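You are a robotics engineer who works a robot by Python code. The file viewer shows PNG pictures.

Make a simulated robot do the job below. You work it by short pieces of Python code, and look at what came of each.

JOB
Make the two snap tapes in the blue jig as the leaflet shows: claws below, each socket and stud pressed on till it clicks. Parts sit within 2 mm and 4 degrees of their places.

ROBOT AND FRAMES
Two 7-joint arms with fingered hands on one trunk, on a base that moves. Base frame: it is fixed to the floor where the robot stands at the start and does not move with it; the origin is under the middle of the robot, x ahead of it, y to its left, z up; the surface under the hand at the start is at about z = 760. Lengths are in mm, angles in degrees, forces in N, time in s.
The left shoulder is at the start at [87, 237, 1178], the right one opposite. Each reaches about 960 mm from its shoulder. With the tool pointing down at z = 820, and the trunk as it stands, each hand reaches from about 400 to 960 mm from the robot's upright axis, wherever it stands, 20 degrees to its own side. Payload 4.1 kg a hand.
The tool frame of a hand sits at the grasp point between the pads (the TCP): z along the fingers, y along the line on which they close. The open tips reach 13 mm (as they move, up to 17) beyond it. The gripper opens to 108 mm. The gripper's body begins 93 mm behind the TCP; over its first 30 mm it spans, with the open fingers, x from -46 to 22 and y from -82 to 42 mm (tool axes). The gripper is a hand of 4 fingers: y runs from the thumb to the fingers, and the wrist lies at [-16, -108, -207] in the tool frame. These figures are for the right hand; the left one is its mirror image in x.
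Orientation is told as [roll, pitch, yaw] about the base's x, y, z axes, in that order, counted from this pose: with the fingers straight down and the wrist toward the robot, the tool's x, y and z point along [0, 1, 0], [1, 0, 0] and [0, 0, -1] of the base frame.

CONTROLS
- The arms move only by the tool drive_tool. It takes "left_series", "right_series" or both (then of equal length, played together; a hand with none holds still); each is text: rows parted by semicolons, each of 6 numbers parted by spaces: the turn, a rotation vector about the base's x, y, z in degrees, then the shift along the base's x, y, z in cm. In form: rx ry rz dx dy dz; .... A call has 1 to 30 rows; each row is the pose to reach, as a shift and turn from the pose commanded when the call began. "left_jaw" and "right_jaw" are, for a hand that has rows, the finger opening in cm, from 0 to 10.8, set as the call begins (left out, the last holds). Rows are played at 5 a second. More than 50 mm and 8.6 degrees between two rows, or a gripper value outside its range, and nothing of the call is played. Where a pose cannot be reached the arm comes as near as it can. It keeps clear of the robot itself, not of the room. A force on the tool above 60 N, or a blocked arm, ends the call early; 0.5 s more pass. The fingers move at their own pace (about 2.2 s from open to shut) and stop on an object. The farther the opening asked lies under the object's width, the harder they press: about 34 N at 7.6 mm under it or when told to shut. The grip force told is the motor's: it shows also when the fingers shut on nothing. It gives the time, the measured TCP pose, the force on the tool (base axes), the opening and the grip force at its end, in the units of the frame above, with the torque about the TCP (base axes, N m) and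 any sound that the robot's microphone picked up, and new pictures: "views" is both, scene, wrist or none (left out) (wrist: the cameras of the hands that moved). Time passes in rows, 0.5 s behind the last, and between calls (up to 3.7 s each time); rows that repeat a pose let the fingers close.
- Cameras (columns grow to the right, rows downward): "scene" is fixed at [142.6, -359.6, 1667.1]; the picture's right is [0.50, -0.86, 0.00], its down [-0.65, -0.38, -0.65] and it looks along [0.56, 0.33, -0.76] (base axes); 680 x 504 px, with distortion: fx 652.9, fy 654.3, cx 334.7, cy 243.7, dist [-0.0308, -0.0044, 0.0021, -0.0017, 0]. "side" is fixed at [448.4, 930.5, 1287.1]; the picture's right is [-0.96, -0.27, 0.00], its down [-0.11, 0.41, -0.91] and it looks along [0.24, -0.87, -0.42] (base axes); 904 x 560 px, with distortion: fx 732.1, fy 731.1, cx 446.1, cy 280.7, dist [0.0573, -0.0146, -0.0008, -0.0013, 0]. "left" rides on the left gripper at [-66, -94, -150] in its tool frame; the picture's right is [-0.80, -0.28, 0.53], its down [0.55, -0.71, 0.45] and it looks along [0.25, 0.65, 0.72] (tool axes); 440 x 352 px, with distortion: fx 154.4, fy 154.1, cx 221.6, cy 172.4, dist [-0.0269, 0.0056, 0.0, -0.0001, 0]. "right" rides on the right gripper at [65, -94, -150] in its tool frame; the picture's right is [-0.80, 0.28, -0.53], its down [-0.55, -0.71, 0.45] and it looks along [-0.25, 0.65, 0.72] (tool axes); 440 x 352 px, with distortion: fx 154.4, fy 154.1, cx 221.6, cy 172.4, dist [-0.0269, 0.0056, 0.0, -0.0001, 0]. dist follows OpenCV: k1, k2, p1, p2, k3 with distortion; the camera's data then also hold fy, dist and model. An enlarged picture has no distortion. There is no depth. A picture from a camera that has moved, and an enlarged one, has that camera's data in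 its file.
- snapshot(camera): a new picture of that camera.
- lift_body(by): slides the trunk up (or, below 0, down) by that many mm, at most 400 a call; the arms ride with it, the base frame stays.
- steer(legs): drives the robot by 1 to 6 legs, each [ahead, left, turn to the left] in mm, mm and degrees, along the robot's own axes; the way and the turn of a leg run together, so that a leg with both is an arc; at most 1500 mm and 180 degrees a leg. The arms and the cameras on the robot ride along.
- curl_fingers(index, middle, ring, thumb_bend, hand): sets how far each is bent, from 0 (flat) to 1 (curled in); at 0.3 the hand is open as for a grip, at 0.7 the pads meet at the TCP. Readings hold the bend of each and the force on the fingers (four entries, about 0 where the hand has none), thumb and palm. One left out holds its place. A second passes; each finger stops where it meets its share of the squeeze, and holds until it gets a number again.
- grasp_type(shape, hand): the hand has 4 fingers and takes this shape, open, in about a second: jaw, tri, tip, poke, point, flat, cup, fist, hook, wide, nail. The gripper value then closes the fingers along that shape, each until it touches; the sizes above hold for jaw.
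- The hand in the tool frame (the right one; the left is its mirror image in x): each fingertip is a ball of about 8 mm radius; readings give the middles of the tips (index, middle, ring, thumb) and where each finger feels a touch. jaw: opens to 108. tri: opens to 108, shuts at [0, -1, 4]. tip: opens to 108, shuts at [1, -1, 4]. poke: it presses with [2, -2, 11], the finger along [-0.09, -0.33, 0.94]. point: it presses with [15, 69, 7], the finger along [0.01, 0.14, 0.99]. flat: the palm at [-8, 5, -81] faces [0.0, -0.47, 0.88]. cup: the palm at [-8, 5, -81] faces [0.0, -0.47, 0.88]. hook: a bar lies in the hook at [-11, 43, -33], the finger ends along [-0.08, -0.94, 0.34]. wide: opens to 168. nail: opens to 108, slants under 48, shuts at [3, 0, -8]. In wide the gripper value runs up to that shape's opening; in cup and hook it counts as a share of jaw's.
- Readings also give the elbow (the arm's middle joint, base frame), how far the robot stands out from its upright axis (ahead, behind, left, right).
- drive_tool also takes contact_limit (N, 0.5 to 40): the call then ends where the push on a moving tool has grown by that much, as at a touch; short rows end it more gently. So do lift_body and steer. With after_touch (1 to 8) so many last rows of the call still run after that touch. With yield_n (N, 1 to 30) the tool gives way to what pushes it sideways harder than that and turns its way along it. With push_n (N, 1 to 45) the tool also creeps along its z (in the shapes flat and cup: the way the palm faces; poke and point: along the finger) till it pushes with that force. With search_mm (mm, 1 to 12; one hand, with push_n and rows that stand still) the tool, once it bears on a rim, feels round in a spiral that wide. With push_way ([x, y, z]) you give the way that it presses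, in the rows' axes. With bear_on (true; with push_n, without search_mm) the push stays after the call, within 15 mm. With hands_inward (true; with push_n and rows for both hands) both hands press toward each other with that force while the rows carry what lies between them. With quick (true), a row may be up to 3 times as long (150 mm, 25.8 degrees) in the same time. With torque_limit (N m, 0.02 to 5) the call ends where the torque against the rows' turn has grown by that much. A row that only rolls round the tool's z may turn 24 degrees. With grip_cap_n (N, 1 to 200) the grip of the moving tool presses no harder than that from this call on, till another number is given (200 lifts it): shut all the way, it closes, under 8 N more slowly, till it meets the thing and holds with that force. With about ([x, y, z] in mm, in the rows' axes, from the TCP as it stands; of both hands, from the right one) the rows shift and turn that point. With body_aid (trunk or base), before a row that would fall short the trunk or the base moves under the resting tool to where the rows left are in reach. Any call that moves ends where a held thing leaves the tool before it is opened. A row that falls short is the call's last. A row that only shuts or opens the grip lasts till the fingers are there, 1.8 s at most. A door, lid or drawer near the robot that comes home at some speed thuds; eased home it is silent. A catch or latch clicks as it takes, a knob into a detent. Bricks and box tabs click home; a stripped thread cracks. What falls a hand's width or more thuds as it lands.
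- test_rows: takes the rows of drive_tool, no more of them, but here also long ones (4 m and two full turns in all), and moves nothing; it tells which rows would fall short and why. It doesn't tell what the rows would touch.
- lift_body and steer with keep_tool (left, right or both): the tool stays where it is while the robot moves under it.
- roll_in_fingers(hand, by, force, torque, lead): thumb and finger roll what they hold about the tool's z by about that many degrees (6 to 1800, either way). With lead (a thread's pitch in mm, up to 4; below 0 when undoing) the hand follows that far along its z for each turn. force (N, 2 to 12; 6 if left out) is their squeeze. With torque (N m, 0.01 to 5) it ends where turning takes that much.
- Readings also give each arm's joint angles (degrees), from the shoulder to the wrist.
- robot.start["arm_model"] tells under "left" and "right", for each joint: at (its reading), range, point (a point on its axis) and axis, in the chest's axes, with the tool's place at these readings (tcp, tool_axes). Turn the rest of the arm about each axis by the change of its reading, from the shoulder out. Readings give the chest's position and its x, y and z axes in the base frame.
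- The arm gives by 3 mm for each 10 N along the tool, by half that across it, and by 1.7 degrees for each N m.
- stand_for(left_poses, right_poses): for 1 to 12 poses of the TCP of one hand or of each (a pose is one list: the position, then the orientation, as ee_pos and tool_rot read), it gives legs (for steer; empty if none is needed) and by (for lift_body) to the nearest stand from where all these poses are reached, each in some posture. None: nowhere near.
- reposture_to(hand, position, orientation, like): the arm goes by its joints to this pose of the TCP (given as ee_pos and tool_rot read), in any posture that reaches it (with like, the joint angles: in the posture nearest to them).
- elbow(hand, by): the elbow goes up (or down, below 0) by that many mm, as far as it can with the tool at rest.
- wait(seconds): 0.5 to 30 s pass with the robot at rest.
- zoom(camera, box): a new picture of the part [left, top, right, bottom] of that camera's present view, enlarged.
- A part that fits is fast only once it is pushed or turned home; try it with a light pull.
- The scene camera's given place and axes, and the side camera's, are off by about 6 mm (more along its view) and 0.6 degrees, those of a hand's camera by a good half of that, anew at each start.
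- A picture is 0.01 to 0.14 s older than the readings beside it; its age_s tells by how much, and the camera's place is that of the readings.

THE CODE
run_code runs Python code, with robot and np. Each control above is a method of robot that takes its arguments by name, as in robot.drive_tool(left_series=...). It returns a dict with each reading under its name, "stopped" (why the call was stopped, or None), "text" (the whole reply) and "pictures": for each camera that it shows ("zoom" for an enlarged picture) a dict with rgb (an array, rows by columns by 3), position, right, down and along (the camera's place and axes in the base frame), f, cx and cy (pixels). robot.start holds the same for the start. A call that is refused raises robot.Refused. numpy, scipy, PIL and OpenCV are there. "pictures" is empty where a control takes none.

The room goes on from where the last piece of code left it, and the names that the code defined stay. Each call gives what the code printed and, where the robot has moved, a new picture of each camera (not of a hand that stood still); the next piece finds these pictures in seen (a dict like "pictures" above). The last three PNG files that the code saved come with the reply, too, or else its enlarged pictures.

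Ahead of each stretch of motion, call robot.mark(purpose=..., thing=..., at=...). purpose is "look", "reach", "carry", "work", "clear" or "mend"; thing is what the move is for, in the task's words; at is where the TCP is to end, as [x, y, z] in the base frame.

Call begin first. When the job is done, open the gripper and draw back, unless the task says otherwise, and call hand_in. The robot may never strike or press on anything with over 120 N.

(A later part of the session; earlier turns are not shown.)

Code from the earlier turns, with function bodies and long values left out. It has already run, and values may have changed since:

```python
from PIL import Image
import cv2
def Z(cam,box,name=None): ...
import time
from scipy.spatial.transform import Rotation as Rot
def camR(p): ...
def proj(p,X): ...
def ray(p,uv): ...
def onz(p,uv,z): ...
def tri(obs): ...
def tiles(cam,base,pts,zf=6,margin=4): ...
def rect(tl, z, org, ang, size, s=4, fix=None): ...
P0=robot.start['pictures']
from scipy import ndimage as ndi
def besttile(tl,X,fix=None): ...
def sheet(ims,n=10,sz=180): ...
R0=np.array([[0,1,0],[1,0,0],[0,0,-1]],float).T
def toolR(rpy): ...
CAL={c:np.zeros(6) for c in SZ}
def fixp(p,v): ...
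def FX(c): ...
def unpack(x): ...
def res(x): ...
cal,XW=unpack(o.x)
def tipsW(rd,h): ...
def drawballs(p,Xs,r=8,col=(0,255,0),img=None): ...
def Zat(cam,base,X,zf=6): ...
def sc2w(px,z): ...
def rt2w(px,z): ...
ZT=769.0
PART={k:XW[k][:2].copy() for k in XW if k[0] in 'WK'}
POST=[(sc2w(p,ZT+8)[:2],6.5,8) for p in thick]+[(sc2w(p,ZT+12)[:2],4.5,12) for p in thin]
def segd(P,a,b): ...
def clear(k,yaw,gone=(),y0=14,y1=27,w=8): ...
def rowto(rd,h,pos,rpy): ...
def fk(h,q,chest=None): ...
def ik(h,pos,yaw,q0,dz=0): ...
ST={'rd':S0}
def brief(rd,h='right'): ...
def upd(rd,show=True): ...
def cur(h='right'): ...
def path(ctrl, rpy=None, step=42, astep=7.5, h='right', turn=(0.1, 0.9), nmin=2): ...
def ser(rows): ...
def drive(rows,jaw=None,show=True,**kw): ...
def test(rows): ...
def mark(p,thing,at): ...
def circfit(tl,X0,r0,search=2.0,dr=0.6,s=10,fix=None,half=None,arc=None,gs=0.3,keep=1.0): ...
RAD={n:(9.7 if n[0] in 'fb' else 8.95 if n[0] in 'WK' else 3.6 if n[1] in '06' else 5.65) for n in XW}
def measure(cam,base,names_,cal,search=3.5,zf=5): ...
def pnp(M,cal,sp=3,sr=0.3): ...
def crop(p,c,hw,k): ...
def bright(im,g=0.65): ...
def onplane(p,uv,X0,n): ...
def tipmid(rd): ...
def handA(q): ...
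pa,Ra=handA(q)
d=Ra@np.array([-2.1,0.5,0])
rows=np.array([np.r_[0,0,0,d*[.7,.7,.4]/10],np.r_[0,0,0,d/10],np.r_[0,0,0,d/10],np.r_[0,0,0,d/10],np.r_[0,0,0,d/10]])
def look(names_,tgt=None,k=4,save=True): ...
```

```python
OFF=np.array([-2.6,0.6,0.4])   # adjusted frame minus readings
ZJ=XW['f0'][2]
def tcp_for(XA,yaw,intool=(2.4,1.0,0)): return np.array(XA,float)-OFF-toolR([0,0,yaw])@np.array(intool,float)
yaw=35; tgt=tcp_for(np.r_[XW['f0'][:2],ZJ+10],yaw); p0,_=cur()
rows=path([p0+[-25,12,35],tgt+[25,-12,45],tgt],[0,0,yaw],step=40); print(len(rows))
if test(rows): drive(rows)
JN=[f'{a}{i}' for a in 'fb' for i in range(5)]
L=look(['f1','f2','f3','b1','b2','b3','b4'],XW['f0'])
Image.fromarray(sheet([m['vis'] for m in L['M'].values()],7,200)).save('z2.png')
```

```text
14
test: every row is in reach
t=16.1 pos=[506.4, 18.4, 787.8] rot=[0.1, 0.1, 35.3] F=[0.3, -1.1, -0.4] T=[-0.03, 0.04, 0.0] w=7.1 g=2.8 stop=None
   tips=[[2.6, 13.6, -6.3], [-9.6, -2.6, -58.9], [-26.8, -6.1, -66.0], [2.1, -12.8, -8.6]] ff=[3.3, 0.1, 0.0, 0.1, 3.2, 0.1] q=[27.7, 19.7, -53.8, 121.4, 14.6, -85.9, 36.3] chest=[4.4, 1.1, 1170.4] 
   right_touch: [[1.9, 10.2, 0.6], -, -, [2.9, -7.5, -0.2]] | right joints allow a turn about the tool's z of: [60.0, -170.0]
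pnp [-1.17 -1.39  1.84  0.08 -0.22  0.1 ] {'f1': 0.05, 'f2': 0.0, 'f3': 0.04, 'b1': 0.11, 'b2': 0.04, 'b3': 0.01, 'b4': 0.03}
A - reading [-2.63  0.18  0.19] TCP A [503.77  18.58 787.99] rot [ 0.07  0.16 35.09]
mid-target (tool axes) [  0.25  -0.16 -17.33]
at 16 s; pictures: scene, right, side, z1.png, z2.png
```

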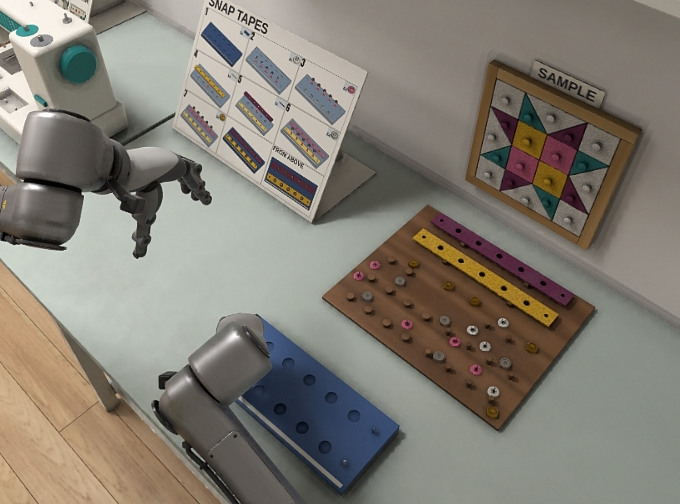

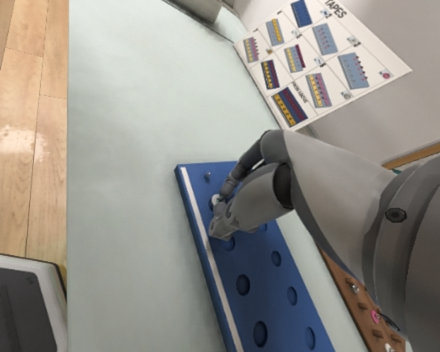

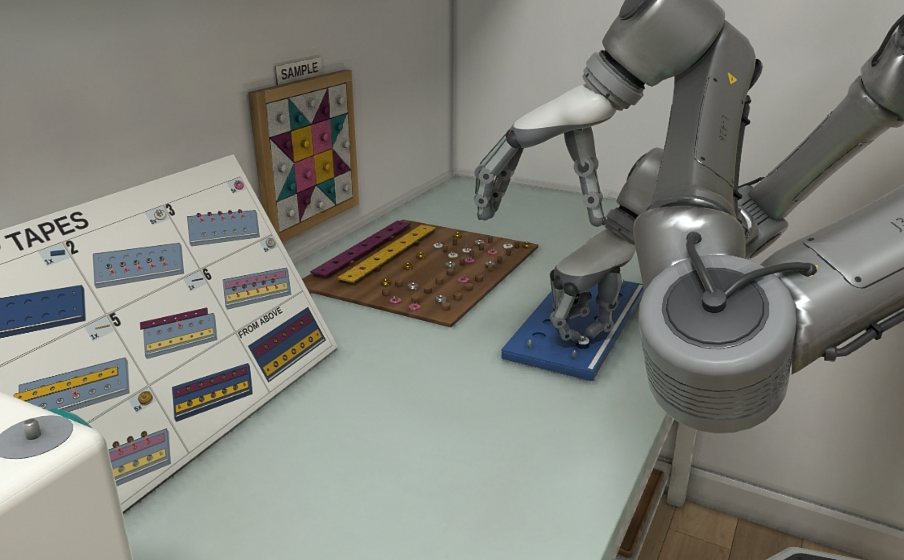

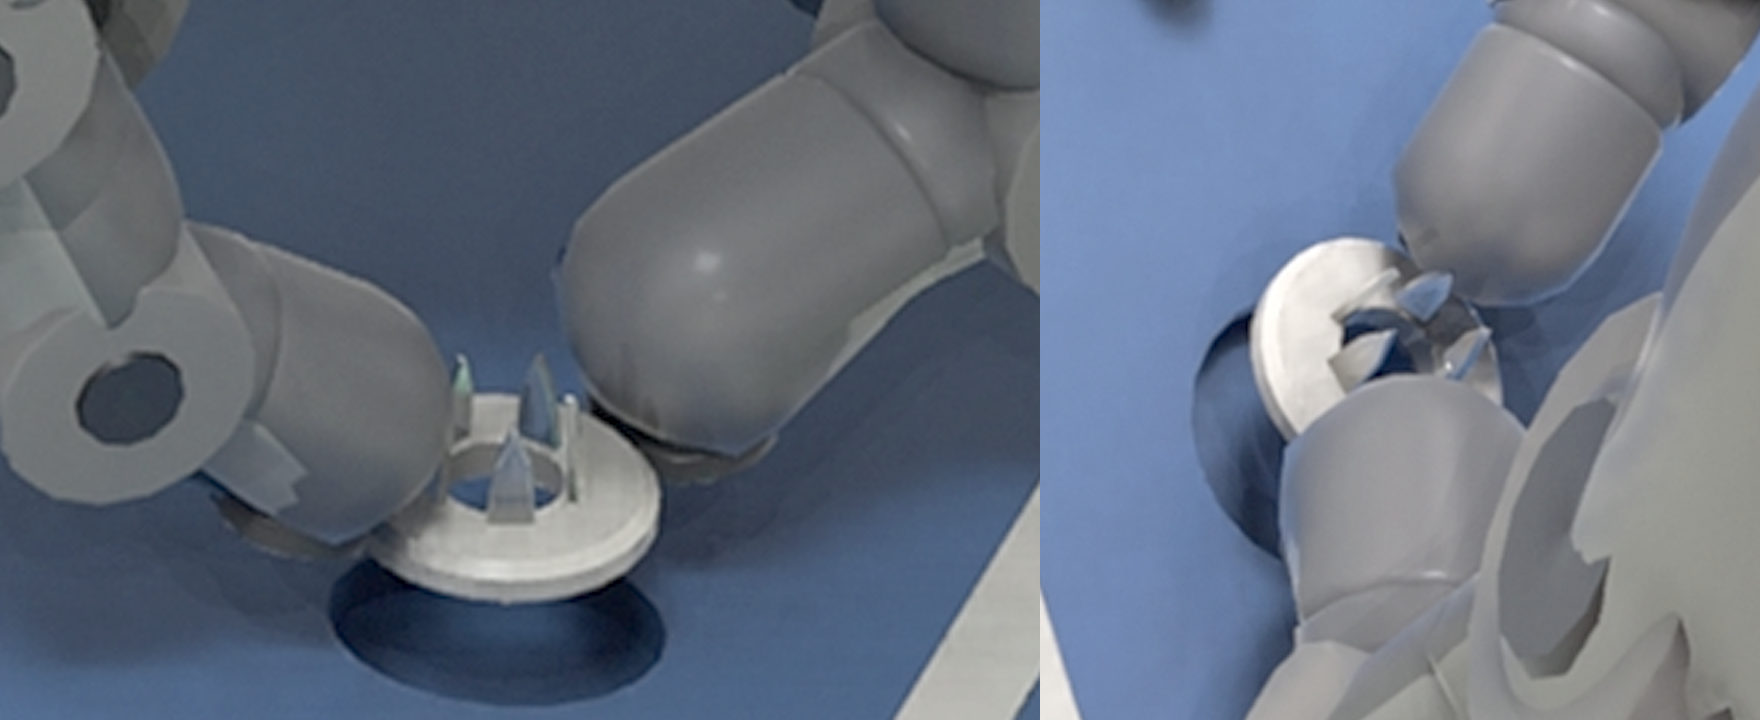

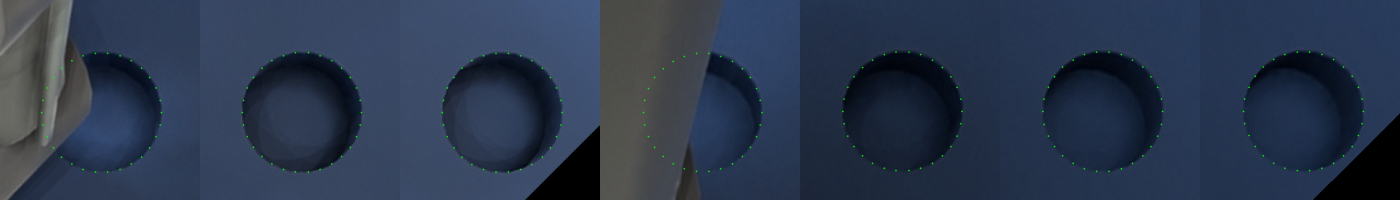

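```python
from scipy.optimize import minimize
def grads(p,sig):
    f=ndi.gaussian_filter(np.sqrt(p['rgb'].astype(np.float32)),(sig,sig,0))
    return np.concatenate([np.gradient(f,axis=1),np.gradient(f,axis=0)],2)
def samp(g,uv):
    x=np.clip(uv[:,0],0,g.shape[1]-1.001); y=np.clip(uv[:,1],0,g.shape[0]-1.001); i=y.astype(int); j=x.astype(int); fy=(y-i)[:,None]; fx=(x-j)[:,None]
    return (g[i,j]*(1-fx)+g[i,j+1]*fx)*(1-fy)+(g[i+1,j]*(1-fx)+g[i+1,j+1]*fx)*fy
def occl(p,X,T,Ra):
    # hidden by the end links of index and thumb
    if T is None: return np.zeros(len(X),bool)
    S=np.vstack([T[0]+np.linspace(0,1,5)[:,None]*(Ra@[0,16,-7.5]),T[3]+np.linspace(0,1,7)[:,None]*(Ra@[0,-23,-11])])
    d=p['position']-X; d/=np.linalg.norm(d,axis=1)[:,None]
    v=S[None]-X[:,None]; t=np.maximum((v*d[:,None]).sum(-1),0)
    return (np.linalg.norm(v-t[...,None]*d[:,None],axis=2)<8.1).any(1)
MODEL={'claw':[(8.95,0,'all'),(8.95,-1.6,'near')]}
def discfit(pics,X0,model,T=None,Ra=None,tilt0=(0,0),fixtilt=False,span=1.5,sig=2.0):
    th=np.linspace(0,2*np.pi,120,endpoint=False); U=np.c_[np.cos(th),np.sin(th),0*th]; V=np.c_[-np.sin(th),np.cos(th),0*th]
    def pts(v,p,circ):
        Rm=Rot.from_rotvec(np.radians([v[3],v[4],0])).as_matrix(); r,h,w=circ
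        return v[:3]+(U*r+[0,0,h])@Rm.T,V@Rm.T
    def masks(v):
        out=[]
        for p in pics:
            o=[]
            for c in model:
                X,_=pts(v,p,c); m=~occl(p,X,T,Ra); d=p['position']-v[:3]; d[2]=0; d/=np.linalg.norm(d)
                if c[2]=='near': m&=U@d>0.1
                if c[2]=='far': m&=U@d<-0.1
                o.append(m)
            out.append(o)
        return out
    def score(v,G,MK):
        s=0
        for p,g,mk in zip(pics,G,MK):
            for c,m in zip(model,mk):
                X,Vt=pts(v,p,c); X=X[m]; 
                if len(X)==0: continue
                uv=proj(p,X); t=proj(p,X+0.1*Vt[m])-uv; ln=np.linalg.norm(t,axis=1); t/=ln[:,None]; a=samp(g,uv)
                gn=((a[:,:3]*-t[:,1:]+a[:,3:]*t[:,:1])**2).sum(1); gt=((a[:,:3]*t[:,:1]+a[:,3:]*t[:,1:])**2).sum(1)
                s+=(np.maximum(gn-gt,1e-9)**0.3).sum()
        return s/100
    v=np.r_[X0,tilt0].astype(float); MK=masks(v); G=[grads(p,sig*2.2) for p in pics]
    rng=np.random.default_rng(0); sc=np.array([span,span,span,0 if fixtilt else 7,0 if fixtilt else 7])
    C=[v+sc*rng.uniform(-1,1,5) for _ in range(250)]+[v]; C.sort(key=lambda c:-score(c,G,MK))
    def opt(v,G,MK,st):
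        n=3 if fixtilt else 5
        o=minimize(lambda u:-score(np.r_[u,v[n:]],G,MK),v[:n],method='Nelder-Mead',options=dict(initial_simplex=v[:n]+np.vstack([np.zeros(n),np.diag([st,st,st,6*st,6*st][:n])]),xatol=.02,fatol=1e-4,maxfev=500))
        return -o.fun,np.r_[o.x,v[n:]]
    C=[opt(c,G,MK,0.4)[1] for c in C[:4]]; G=[grads(p,sig) for p in pics]
    s,v=max([opt(c,G,MK,0.2) for c in C],key=lambda a:a[0]); MK=masks(v); s,v=opt(v,G,MK,0.1)
    ims=[]
    for p,mk in zip(pics,MK):
        im=bright(p['rgb'])
        for c,m in zip(model,mk):
            for u in proj(p,pts(v,p,c)[0][m])[::2]: cv2.circle(im,(int(round(u[0])),int(round(u[1]))),1,(0,255,0),-1)
        ims.append(im)
    return v,s,ims
def held(L,model,intool=(2.4,1.2,-0.6),**kw):
    v,s,ims=discfit([L['sa2'],L['wa2']],L['pa']+L['Ra']@np.array(intool),model,L['T'],L['Ra'],**kw)
    Image.fromarray(np.hstack(ims)).save('z1.png')
    print('part',v,'score',round(s,2),'in tool',L['Ra'].T@(v[:3]-L['pa'])); return v
t0=time.time(); v=held(L,MODEL['claw']); print(v[:3]-XW['f0'],time.time()-t0)
```

```text
part [503.33  22.53 788.08  -7.61   0.6 ] score 2.3 in tool [ 3.49  1.91 -0.09]
[0.34 1.92 9.97] 2.4151883125305176
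at 16 s; pictures: z1.png
```

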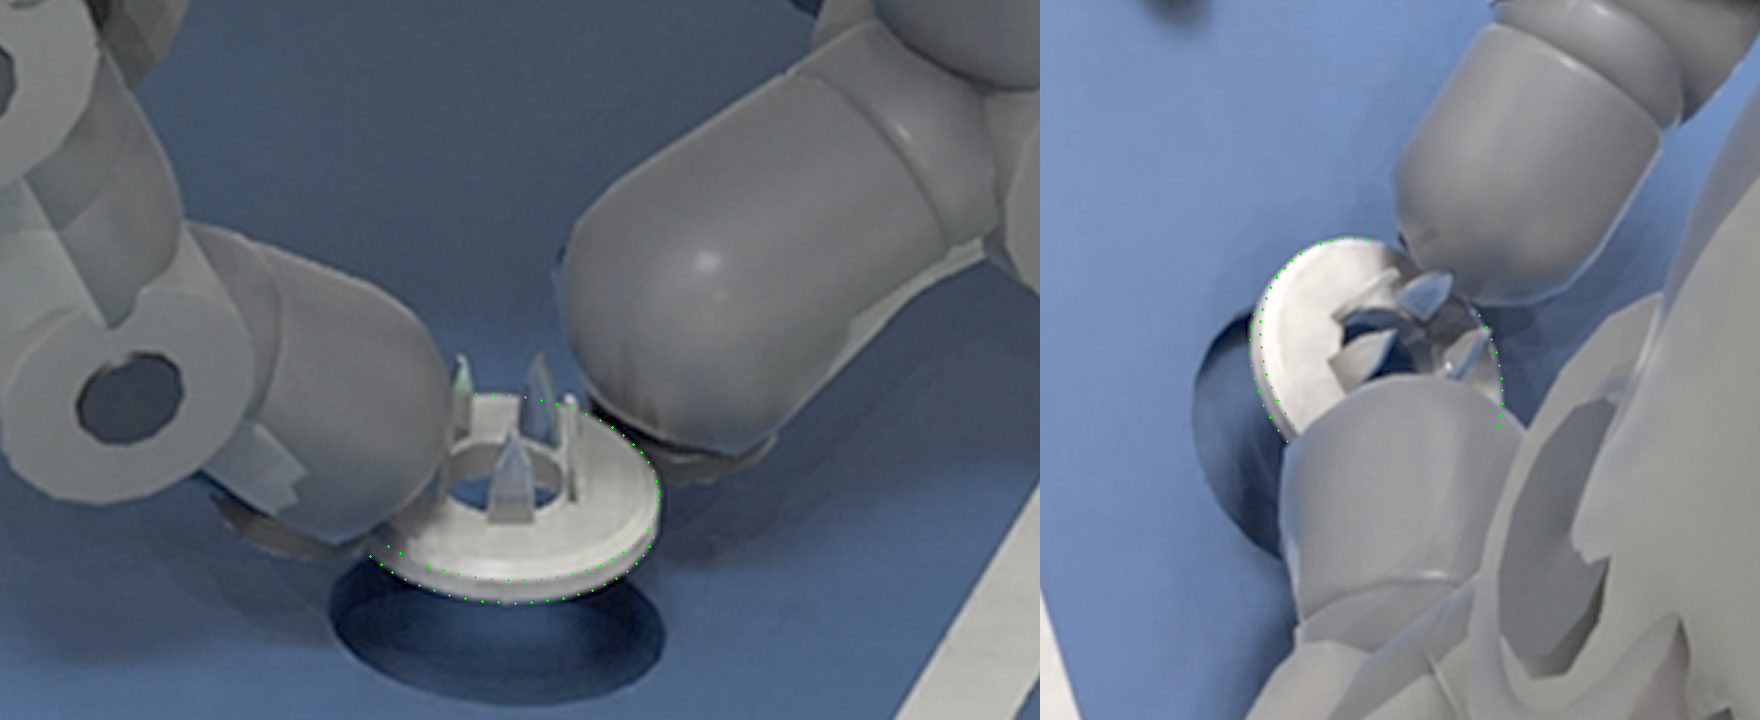

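```python
def lower(d,n=4,**kw):
    d=np.array(d,float); t=np.arange(1,n+1)/n
    a=np.clip(t*1.8,0,1); z=0.4*t+0.6*np.sin(t*np.pi/2)
    return drive(np.c_[np.zeros((n,3)),a*d[0]/10,a*d[1]/10,z*d[2]/10],**kw)
lower([-0.34,-1.8,-7.7],contact_limit=2)
L=look(['f1','f2','f3','b1','b2','b3','b4'],XW['f0'])
v=held(L,MODEL['claw'],(3.4,1.9,0)); print(v[:3]-XW['f0'])
```

```text
t=17.3 pos=[504.8, 16.4, 779.1] rot=[0.1, 0.1, 35.3] F=[-0.3, 0.8, 0.1] T=[0.02, 0.01, 0.0] w=7.7 g=2.6 stop=None
   tips=[[2.6, 14.0, -6.9], [-8.8, -3.5, -57.6], [-27.4, -7.3, -66.1], [2.1, -12.8, -8.6]] ff=[3.5, 0.1, 0.0, 0.0, 3.4, 0.0] q=[27.0, 20.0, -54.0, 120.9, 14.3, -84.8, 36.0] chest=[4.4, 1.1, 1170.4] 
   right_touch: [[1.1, 9.5, 0.7], -, -, [4.1, -6.4, -0.1]] | right joints allow a turn about the tool's z of: [60.0, -170.0]
pnp [-1.43 -1.42  0.97  0.03 -0.19  0.06] {'f1': 0.09, 'f2': 0.03, 'f3': 0.05, 'b1': 0.06, 'b2': 0.01, 'b3': 0.03, 'b4': 0.01}
A - reading [-1.13  0.08  1.61] TCP A [503.67  16.48 780.71] rot [ 0.11  0.24 35.11]
mid-target (tool axes) [ -1.42  -1.24 -10.35]
part [502.95  20.62 781.15  -7.35   1.04] score 2.54 in tool [ 3.81  1.8  -0.44]
[-0.04  0.01  3.04]
at 17 s; pictures: scene, right, side, z1.png
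```

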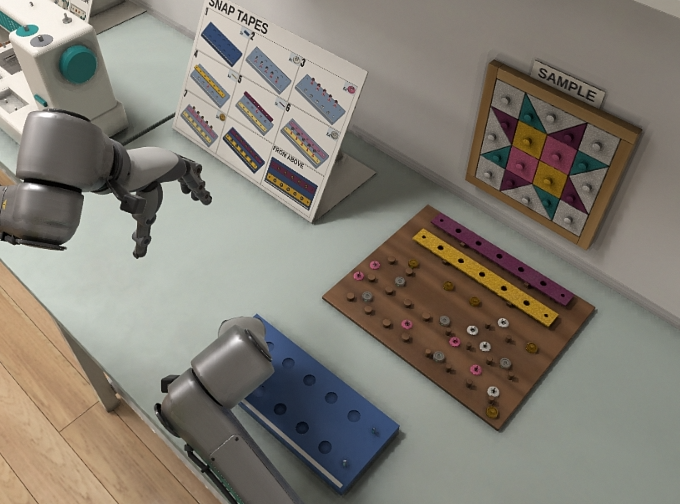

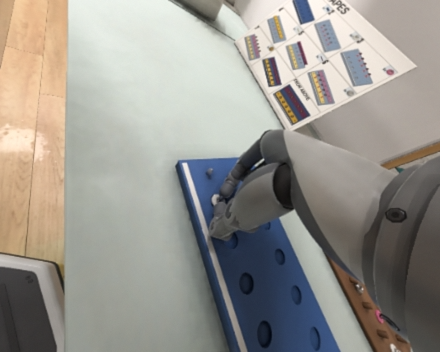

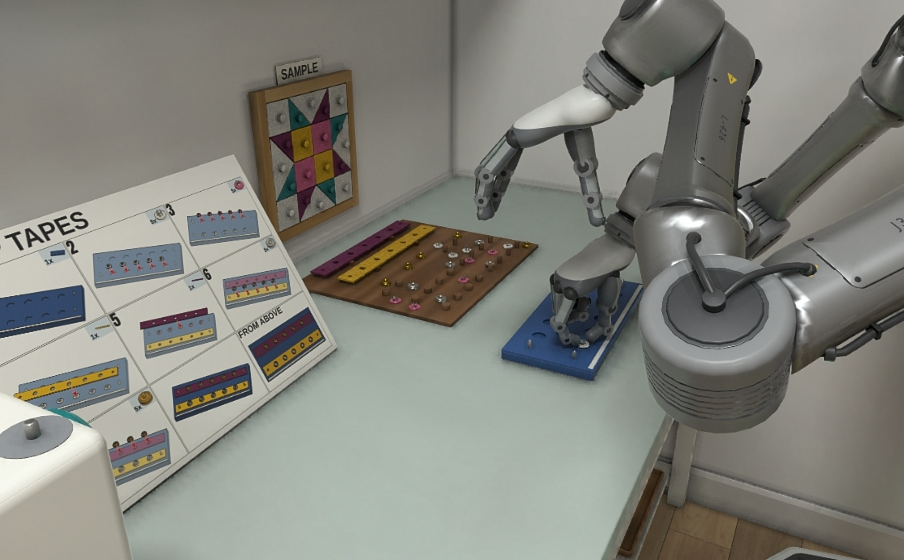

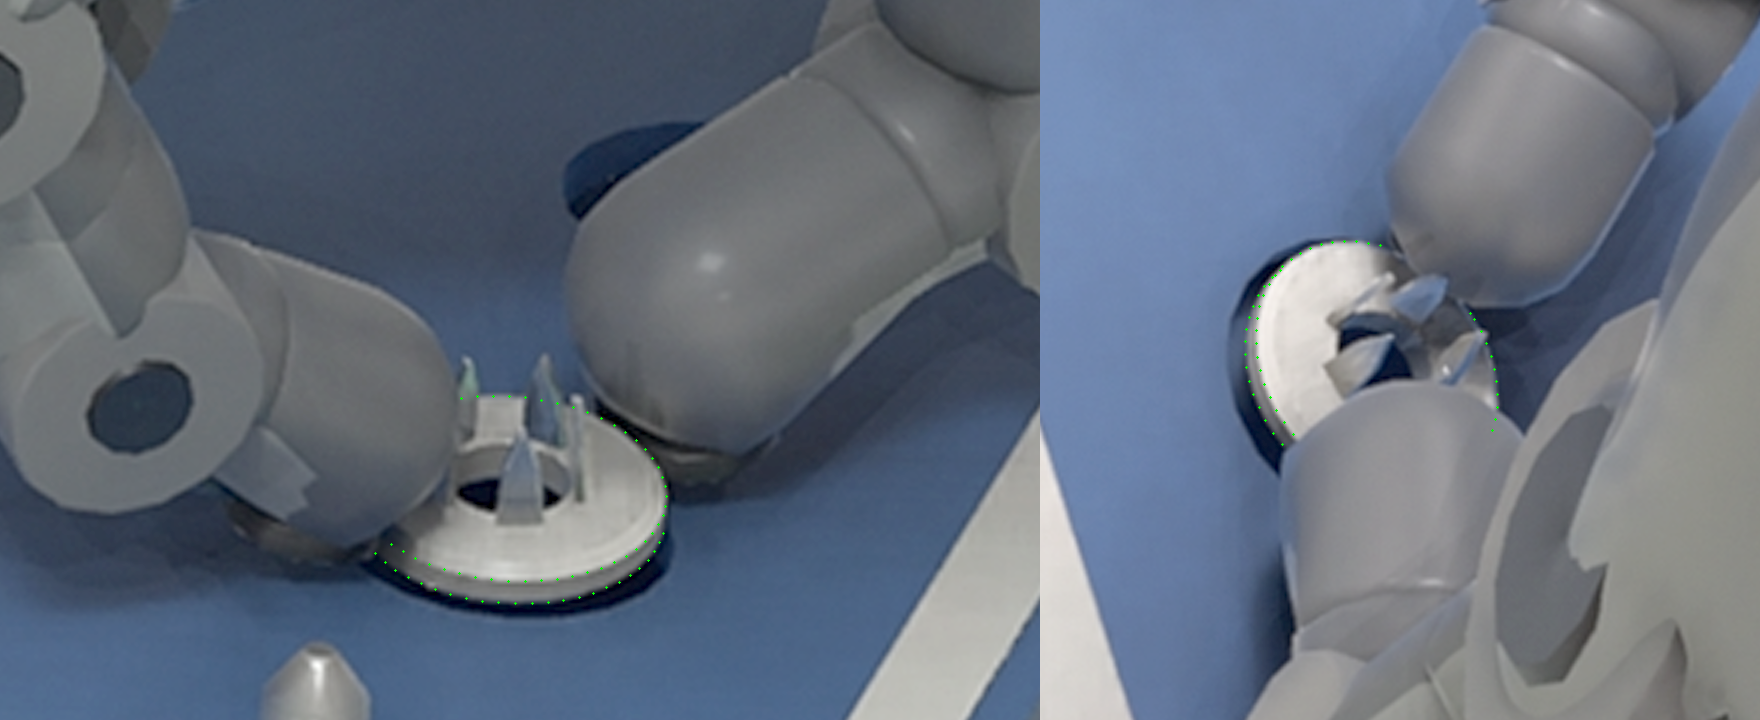

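```python
drive([[0,0,0,0,0,-.17]],contact_limit=3)
mark('clear','white claw',cur()[0])
drive(np.zeros((1,6)),jaw=17)
L=look(['f1','f2','f3','b1','b2','b3','b4'],XW['f0'])
```

```text
t=18.0 pos=[505.6, 14.3, 778.9] rot=[0.1, 0.1, 35.3] F=[0.4, -0.9, 0.5] T=[0.01, 0.02, -0.05] w=7.6 g=3.2 stop=None
   tips=[[2.7, 13.2, -6.9], [-8.8, -3.5, -57.6], [-27.4, -7.3, -66.1], [2.3, -11.9, -7.5]] ff=[3.9, 0.0, 0.0, 0.1, 3.4, 0.0] q=[26.9, 20.1, -54.1, 120.7, 14.2, -84.5, 35.9] chest=[4.4, 1.0, 1170.4] 
   right_touch: [[2.2, 10.5, 1.0], -, -, [2.6, -7.4, -0.8]] | right joints allow a turn about the tool's z of: [60.0, -180.0]
t=19.2 pos=[505.6, 14.3, 779.2] rot=[0.1, 0.1, 35.3] F=[-1.5, 0.2, 0.5] T=[0.04, -0.04, 0.02] w=18.0 g=0.1 stop=None
   tips=[[1.9, 19.6, -7.2], [-8.8, -3.5, -57.6], [-27.4, -7.3, -66.1], [0.9, -15.5, -8.0]] ff=[1.4, 0.0, 0.0, 0.0, 0.0, 0.0] q=[26.9, 20.1, -54.0, 120.7, 14.2, -84.5, 35.9] chest=[4.3, 1.0, 1170.4] 
   left_mean force: [0.05, 0.12, 0.28] | right_mean force: [-0.25, -0.16, 0.64] | right_touch: [[5.5, 16.6, 1.4], -, -, -] | right joints allow a turn about the tool's z of: [60.0, -180.0]
pnp [-1.11 -2.58  0.43 -0.01 -0.21  0.12] {'f1': 0.09, 'f2': 0.03, 'f3': 0.08, 'b1': 0.02, 'b2': 0.02, 'b3': 0.03, 'b4': 0.02}
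A - reading [-1.82  1.87 -0.28] TCP A [503.78  16.17 778.92] rot [ 0.13  0.2  35.13]
mid-target (tool axes) [-2.68  0.13 -8.42]
at 19 s; pictures: scene, right, side, z1.png
```

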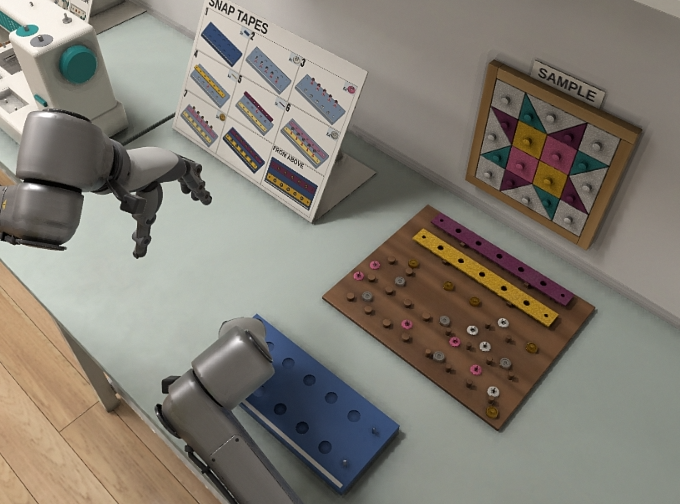

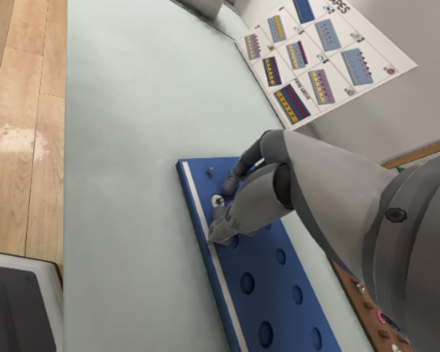

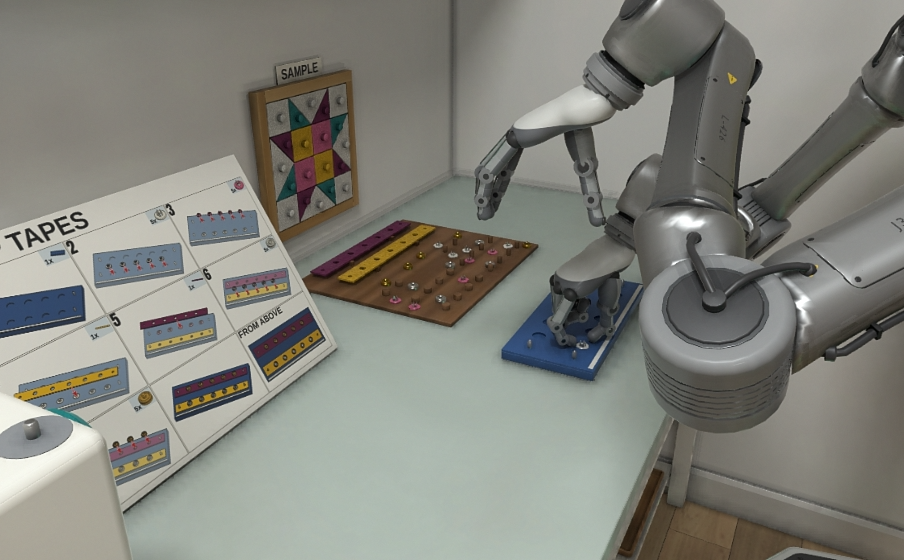

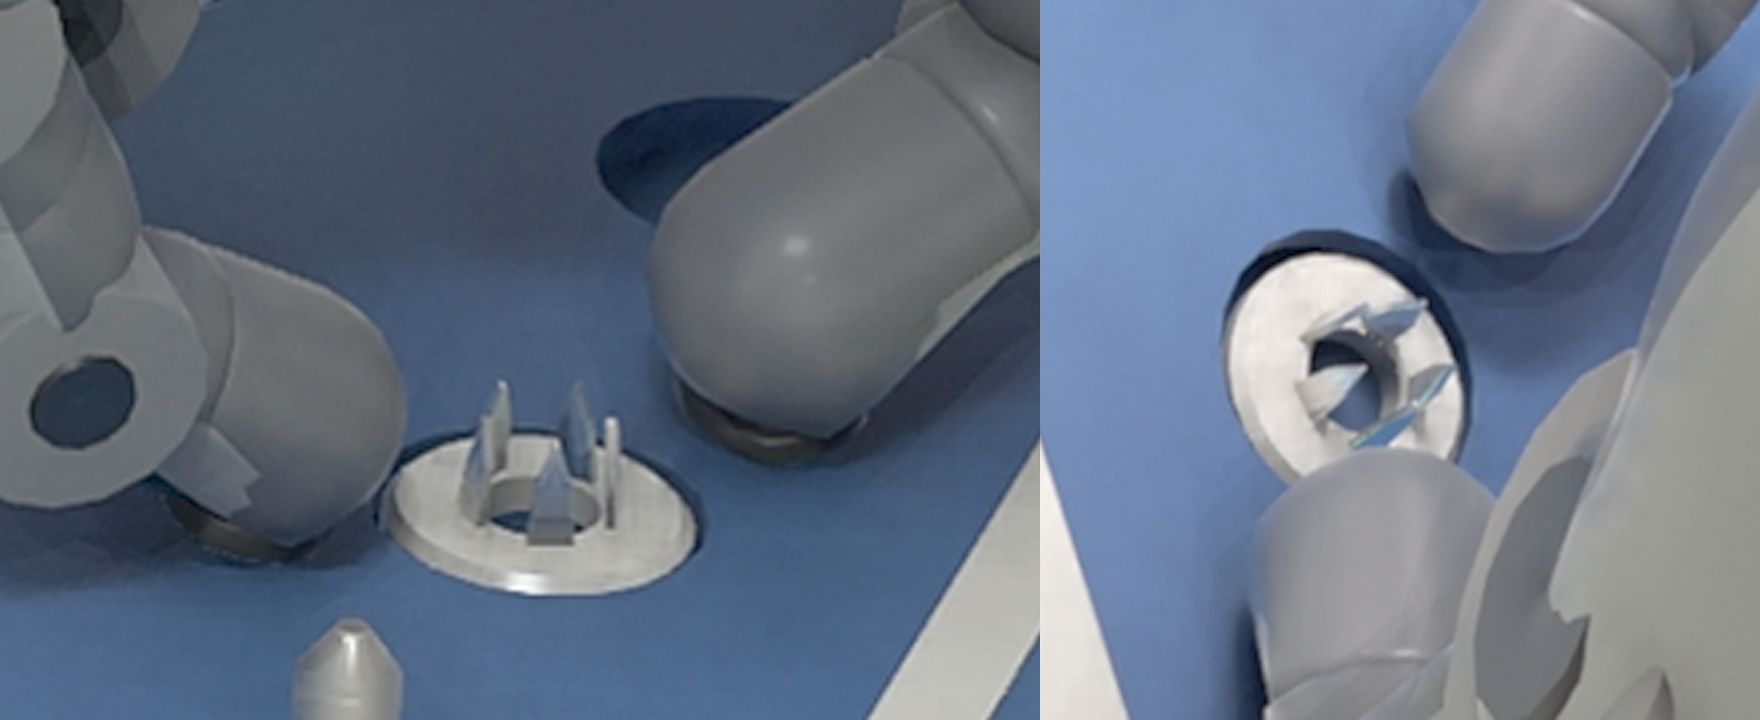

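```python
v=held(L,MODEL['claw'],(3.4,1.9,1.8)); print(v[:3]-XW['f0'])
GONE={'W0'}
def obstacles(k,gone):
    ob=[(p,r,h) for p,r,h in POST]
    for j in PART:
        if j==k or j in gone: continue
        ob+={'W':[(PART[j],9,2.6),(PART[j],4.5,9.5)],'K':[(PART[j],9,2.6),(PART[j],4.5,9.5)],'S':[(PART[j],9,6.4)],'G':[(PART[j],9,6.4),(PART[j],3,10.2)]}[j[0]]
    return ob
def clear3(k,yaw,gone,op=17,zb=9.0):
    b=op/2+8; t=np.linspace(0,1,6)[:,None]
    S=np.vstack([np.array([-.5,b,zb,7.6])+t*[0,16,7.5,1.2],np.array([-1.2,-b,zb,8])+t*[0,-23,11,1.5],[[0,b+.5,1,5.5],[0,-b-.5,1,5.5]]])
    Rz=toolR([0,0,yaw]); P=PART[k]+S[:,:2]@Rz[:2,:2].T; m=99
    for c,r,h in obstacles(k,gone):
        m=min(m,(np.hypot(np.maximum(np.linalg.norm(P-c,axis=1)-r,0),np.maximum(S[:,2]-h,0))-S[:,3]).min())
    return m
ys=np.arange(-60,111,10); print('  ',ys)
order=['W1','W3','W2','W4','K4','K3','K2','K0','K1','S0','S1','S2','S3','S4','G0','G1','G2','G3','G4']; g=set(GONE)
for k in order:
    print(k,np.round([clear3(k,y,g,17 if k[0] in 'WK' else 22) for y in ys]).astype(int)); g.add(k)
```

```text
part [502.91  19.97 777.35  -0.9   -0.05] score 2.55 in tool [3.61 1.49 1.57]
[-0.08 -0.64 -0.75]
   [-60 -50 -40 -30 -20 -10   0  10  20  30  40  50  60  70  80  90 100 110]
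W1 [-6 -7 -7 -3  1  5  4 -1 -5 -5 -5 -1  4  9 11  8  4 -1]
W3 [-7 -7 -4 -1  3  3  1 -3 -7 -7 -7 -3 -3 -2  1  3 -1 -5]
W2 [-4 -8 -8 -7 -3 -1 -5 -5 -4  1  6 10 14 11  7  4  2 -2]
W4 [ 1  2  0 -3 -6 -8 -8 -8 -7 -4 -1  1  1  2  3 -1 -4 -4]
K4 [-1 -2 -6 -8 -8 -6 -7 -5 -1 -1 -2 -1  3  8 11  6  3  2]
K3 [-2  1  3  1  0  1  2  3  1 -2 -5 -8 -8 -8 -8 -8 -8 -5]
K2 [-3 -2 -2 -2  0 -1 -4 -5 -5 -5 -3  1  4  7  8  4  0 -2]
K0 [-6 -4 -1 -1 -2 -1  2  3  4  4  3  3  0 -3 -5 -7 -7 -7]
K1 [-2 -3 -4 -3 -1  0 -2 -3 -3 -2  1  5  9  7  6  7  4  0]
S0 [-5 -5 -3  0  3  4  0 -4 -5 -5 -5 -3  0  4  6  2 -2 -4]
S1 [ 3  1 -3 -5 -5 -6 -5 -4 -1  2  1  2  5  9 14  9  5  3]
S2 [-3  0  4  8  8  4  1 -2 -6 -8 -8 -7 -3  1  0 -3 -4 -5]
S3 [-7 -3  0  3  6  6  3  2  2 -2 -6 -8 -8 -6 -3 -6 -8 -8]
S4 [-8 -4  0  4  7  5  2 -2 -6 -8 -8 -7 -3  1  2 -2 -7 -8]
G0 [ 0  2 -1 -4 -7 -7 -7 -7 -6 -3  0  3  6  9  7  2 -1 -1]
G1 [17 23 27 27 24 22 23 25 29 24 18 13  8  5  3  5  8 13]
G2 [36 35 35 30 27 26 22 16  9  3  0  0  4 10 16 23 29 33]
G3 [ 4 10 15 18 14 13 15 20 26 24 21 16 11  5  0 -4 -4 -2]
G4 [14 12  9  6  3  0 -3 -6 -8 -8 -8 -5 -2  1  4  7 10 12]
at 19 s; pictures: z1.png
```

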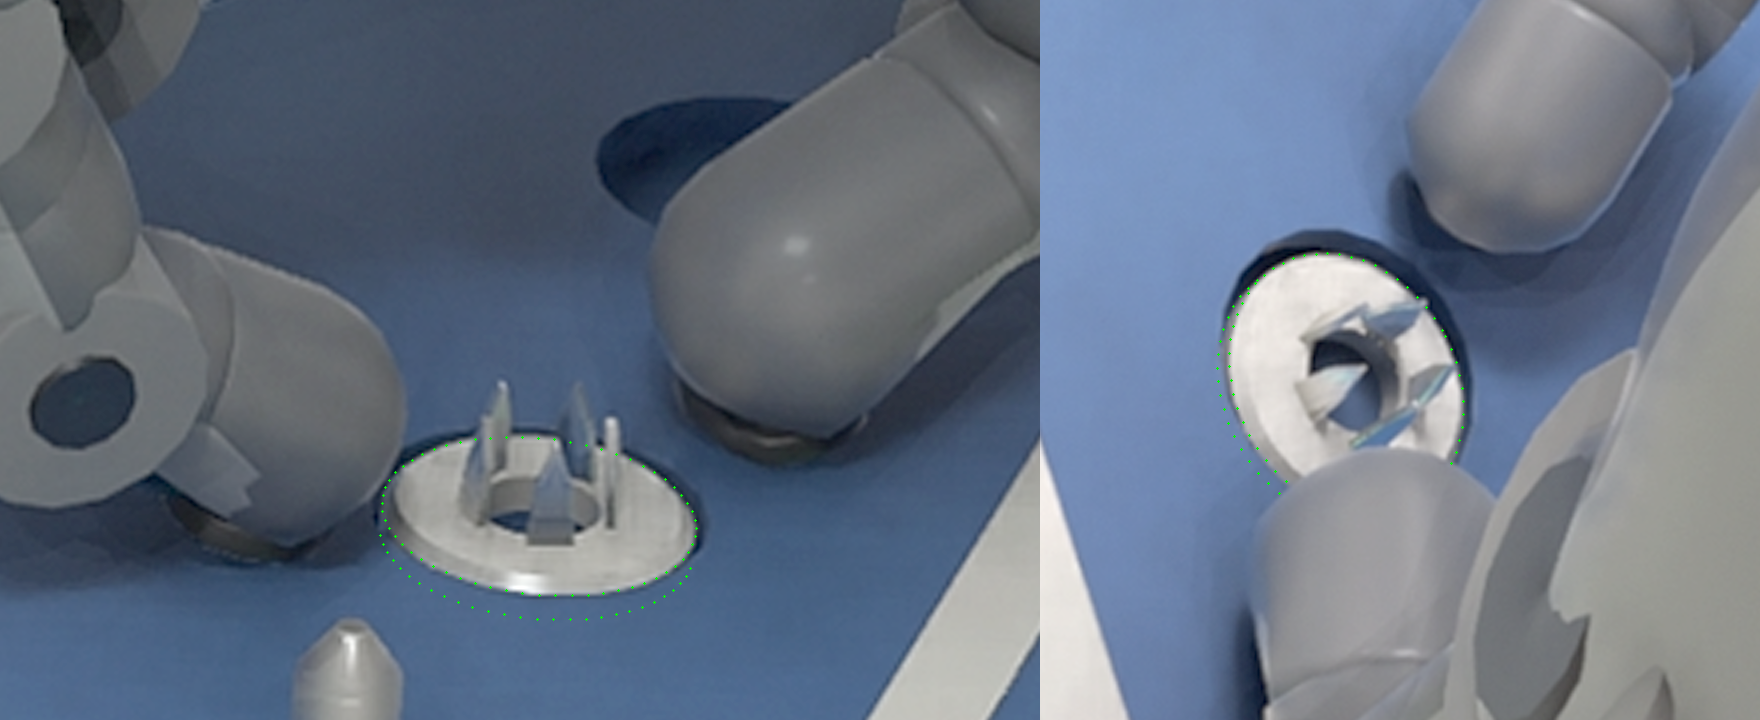

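```python
HM=np.array([(220,186),(236,160),(262,129),(290,129),(392,168),(440,150),(440,352),(384,352),(362,280),(293,212),(262,234),(232,240),(222,251),(206,244),(211,214),(222,203)],np.float32)
LM=set(n for n in XW if n not in ('W0',)); 
def visible(base,near,maxn=12):
    q=fixp(base,CAL['right']); out=[]
    for n in LM:
        rel=XW[n]-q['position']
        if rel@q['along']<60 or np.linalg.norm(rel)>400: continue
        uv=proj(q,XW[n])[0]; rp=RAD[n]*q['f']/(rel@q['along'])
        if not(rp+8<uv[0]<432-rp and rp+8<uv[1]<344-rp): continue
        if cv2.pointPolygonTest(HM,(float(uv[0]),float(uv[1])),True)>-0.5*rp: continue
        out.append((np.linalg.norm(XW[n]-near),n))
    return [n for _,n in sorted(out)[:maxn]]
def look(tgt=None,skip=(),save=True,verbose=True):
    base=robot.snapshot(camera='right')['pictures']['right']; rd=ST['rd']
    M=measure('right',base,[n for n in visible(base,np.array(rd['right_ee_pos'])) if n not in skip],CAL['right'],search=4.0)
    v,e=pnp(M,CAL['right'],sp=1.2,sr=0.1); bad=[n for n in M if e[n]>0.4]
    if bad: M={n:m for n,m in M.items() if n not in bad}; v,e=pnp(M,CAL['right'],sp=1.2,sr=0.1)
    q=fixp(base,v); pa,Ra=handA(q)
    if verbose: print(f' pnp n={len(M)} bad={bad} maxerr={max(e.values()) if e else None}',v,'A-read',pa-rd['right_ee_pos'],'TCP A',pa,'rot',Rot.from_matrix(Ra@R0.T).as_euler('xyz',degrees=True))
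    T=pa+np.array(rd['right_fingertips'])@Ra.T
    if tgt is not None and verbose: print(' target in tool',Ra.T@(tgt-pa))
    c=(T[0]+T[3])/2-[0,0,3]
    sa=fixp(Zat('side',fixp(P0['side'],CAL['side']),[c]),CAL['side']); wa=fixp(Zat('right',q,[c],6),v)
    sa2=crop(sa,proj(sa,c)[0],(130,90),4); wa2=crop(wa,proj(wa,c)[0]+[-12,0],(120,120),3)
    if save: Image.fromarray(np.hstack([bright(sa2['rgb']),bright(wa2['rgb'])])).save('z1.png')
    return dict(base=base,v=v,q=q,pa=pa,Ra=Ra,sa=sa,wa=wa,sa2=sa2,wa2=wa2,M=M,T=T,n=len(M))
CAL['right']=np.array([-2.0,-0.7,0.4,0.03,-0.21,0.1]); OFF=np.array([-2.3,0.6,0.4])
NAME={'W':'white claw','K':'pink claw','S':'socket','G':'stud'}
GRIP=np.array([2.3,0.9,0])
def reach(k,yaw,op=None,hov=17,up=45):
    tgt=tcp_for(np.r_[PART[k],ZT+hov],yaw,GRIP); p0,_=cur()
    mark('reach',NAME[k[0]],tcp_for(np.r_[PART[k],ZT+.5],yaw,GRIP))
    rows=path([p0+[0,0,up],tgt+[0,0,up+5],tgt],[0,0,yaw],step=40,turn=(0.15,0.85))
    if not test(rows): return None
    drive(rows,jaw=op)
    return look(np.r_[PART[k],ZT])
L=reach('W1',-7)
```

```text
test: every row is in reach
t=22.8 pos=[805.1, -301.4, 784.5] rot=[-0.3, 0.1, -6.9] F=[0.3, -0.5, 0.4] T=[0.01, 0.01, 0.01] w=17.0 g=0.0 stop=None
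   tips=[[1.8, 16.6, -7.0], [-9.3, -5.6, -51.2], [-26.4, -8.5, -60.1], [0.7, -16.9, -8.1]] ff=[0.0, 0.0, 0.0, 0.1, 0.0, 0.1] q=[43.0, 29.7, -29.7, 71.4, 23.6, -67.1, 36.8] chest=[5.8, -0.6, 1169.4] 
   right joints allow a turn about the tool's z of: [80.0, -70.0]
 pnp n=12 bad=[] maxerr=0.16 [-1.31 -0.26 -1.53 -0.07 -0.24  0.09] A-read [-3.76  0.63  1.63] TCP A [ 801.34 -300.77  786.13] rot [-0.25  0.32 -7.07]
 target in tool [ 1.16  1.49 17.11]
at 23 s; pictures: scene, right, side, z1.png
```

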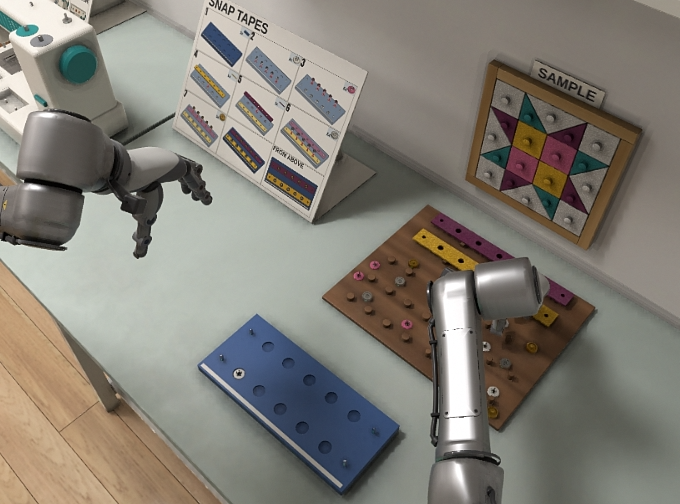

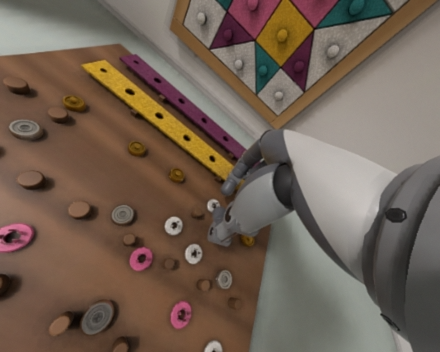

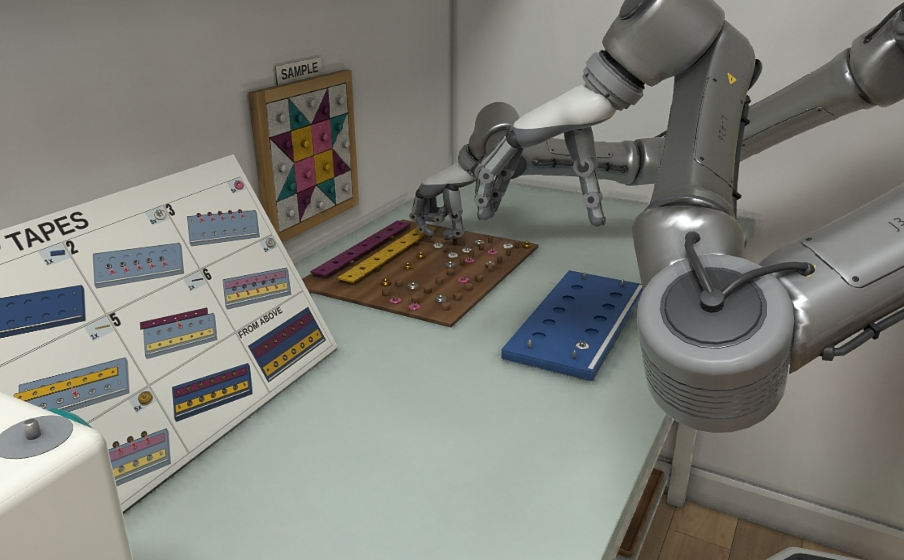

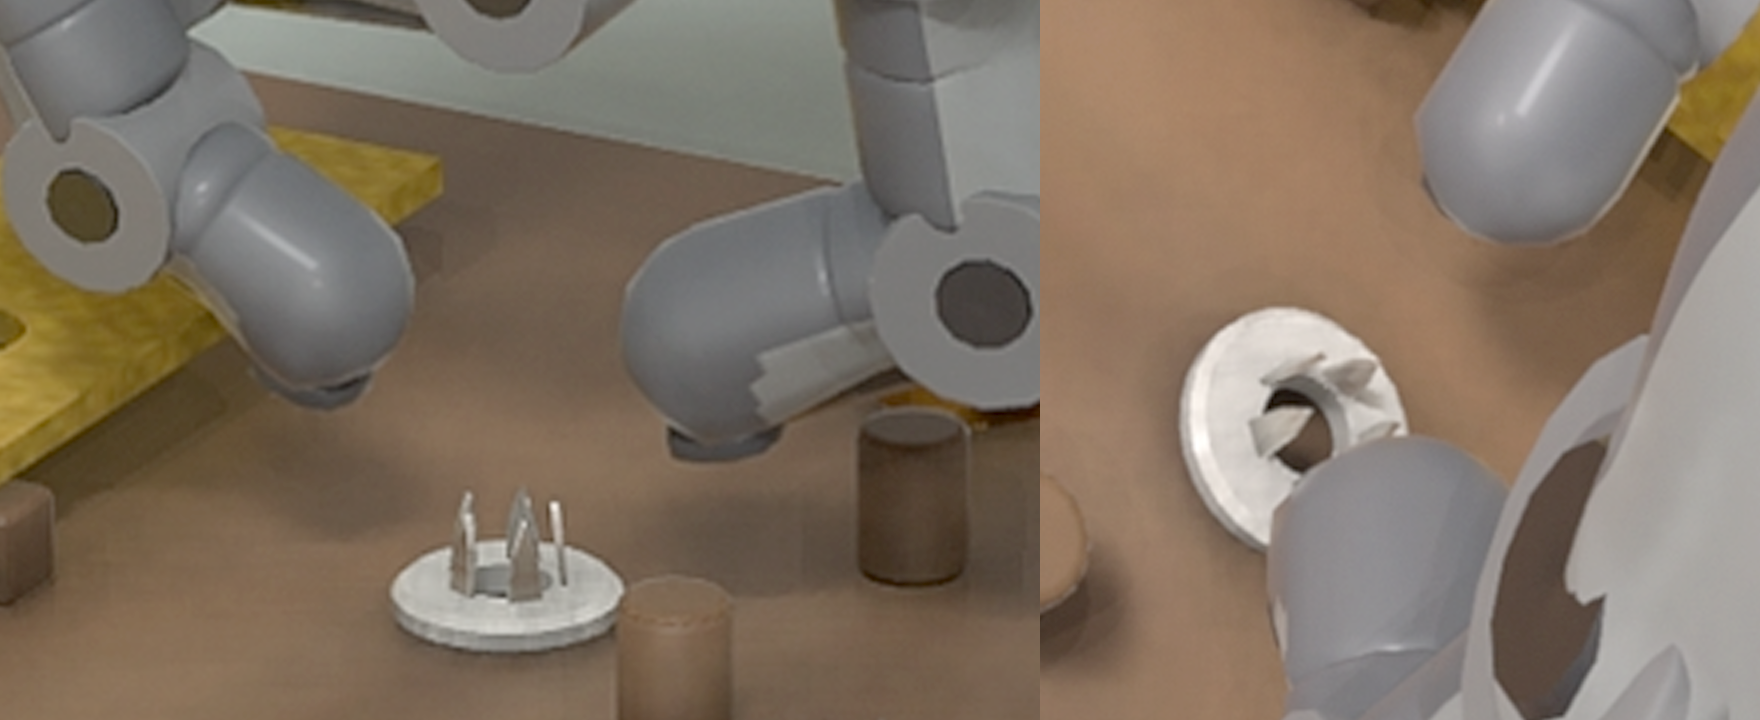

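```python
def descend(k,L,zt=None,grip=None):
    grip=GRIP if grip is None else grip
    d=np.r_[PART[k],0]-L['pa']-L['Ra']@grip; d[2]=(ZT-0.3 if zt is None else zt)-L['pa'][2]; print(' descend',d)
    return lower(d,n=5,contact_limit=6)
def shut(cap=5,push=3): return drive(np.zeros((5,6)),jaw=0,grip_cap_n=cap,push_n=push)
rd=descend('W1',L)
L=look(np.r_[PART['W1'],ZT])
tl=L['Ra'].T@(np.r_[PART['W1'],ZT]-L['pa'])
if abs(tl[0]-GRIP[0])<0.8 and abs(tl[1]-GRIP[1])<1.5 and L['pa'][2]<770.0:
    shut(); LM.discard('W1'); L=look(np.r_[PART['W1'],ZT])
```

```text
descend [  0.34  -1.27 -17.43]
t=24.2 pos=[805.8, -303.4, 768.6] rot=[-0.2, -0.1, -6.8] F=[0.6, 0.3, 1.9] T=[0.0, -0.03, 0.0] w=17.3 g=0.0 stop=None
   tips=[[2.2, 15.5, -8.4], [-9.3, -5.6, -51.2], [-26.4, -8.5, -60.1], [1.2, -16.9, -8.9]] ff=[2.2, 0.0, 0.1, 0.0, 0.6, 0.1] q=[42.4, 29.0, -30.1, 69.5, 22.9, -64.7, 36.7] chest=[5.2, 1.0, 1170.1] 
   right_touch: [[6.2, 13.2, 1.3], -, -, [6.3, -13.0, 0.9]] | right joints allow a turn about the tool's z of: [70.0, -60.0]
 pnp n=12 bad=[] maxerr=0.12 [-1.23  0.59  0.69  0.04 -0.18  0.01] A-read [-3.67  1.15  0.72] TCP A [ 802.13 -302.25  769.32] rot [-0.28  0.01 -7.07]
 target in tool [2.46 0.43 0.31]
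t=25.7 pos=[805.5, -303.7, 770.1] rot=[-0.2, -0.2, -6.8] F=[-0.1, -0.9, 2.5] T=[-0.01, -0.01, -0.04] w=8.2 g=4.5 stop=None
   tips=[[2.8, 13.9, -6.8], [-9.3, -3.9, -57.4], [-27.2, -6.9, -66.6], [1.0, -12.4, -9.1]] ff=[6.3, 0.1, 0.1, 0.0, 4.8, 0.0] q=[42.4, 29.0, -30.1, 69.6, 22.9, -64.8, 36.7] chest=[5.2, 0.9, 1170.0] 
   left_mean force: [0.05, -0.06, -0.11] | right_mean force: [1.36, -0.81, 3.97] | right_touch: [[2.1, 9.5, -0.8], -, -, [0.8, -7.4, 0.3]] | right joints allow a turn about the tool's z of: [70.0, -60.0]
 pnp n=12 bad=[] maxerr=0.14 [-1.7   1.41 -0.87  0.01 -0.19  0.02] A-read [-3.46  1.62  0.2 ] TCP A [ 802.04 -302.08  770.3 ] rot [-0.29 -0.03 -7.09]
 target in tool [2.31 0.53 1.29]
at 26 s; pictures: scene, right, side, z1.png
```

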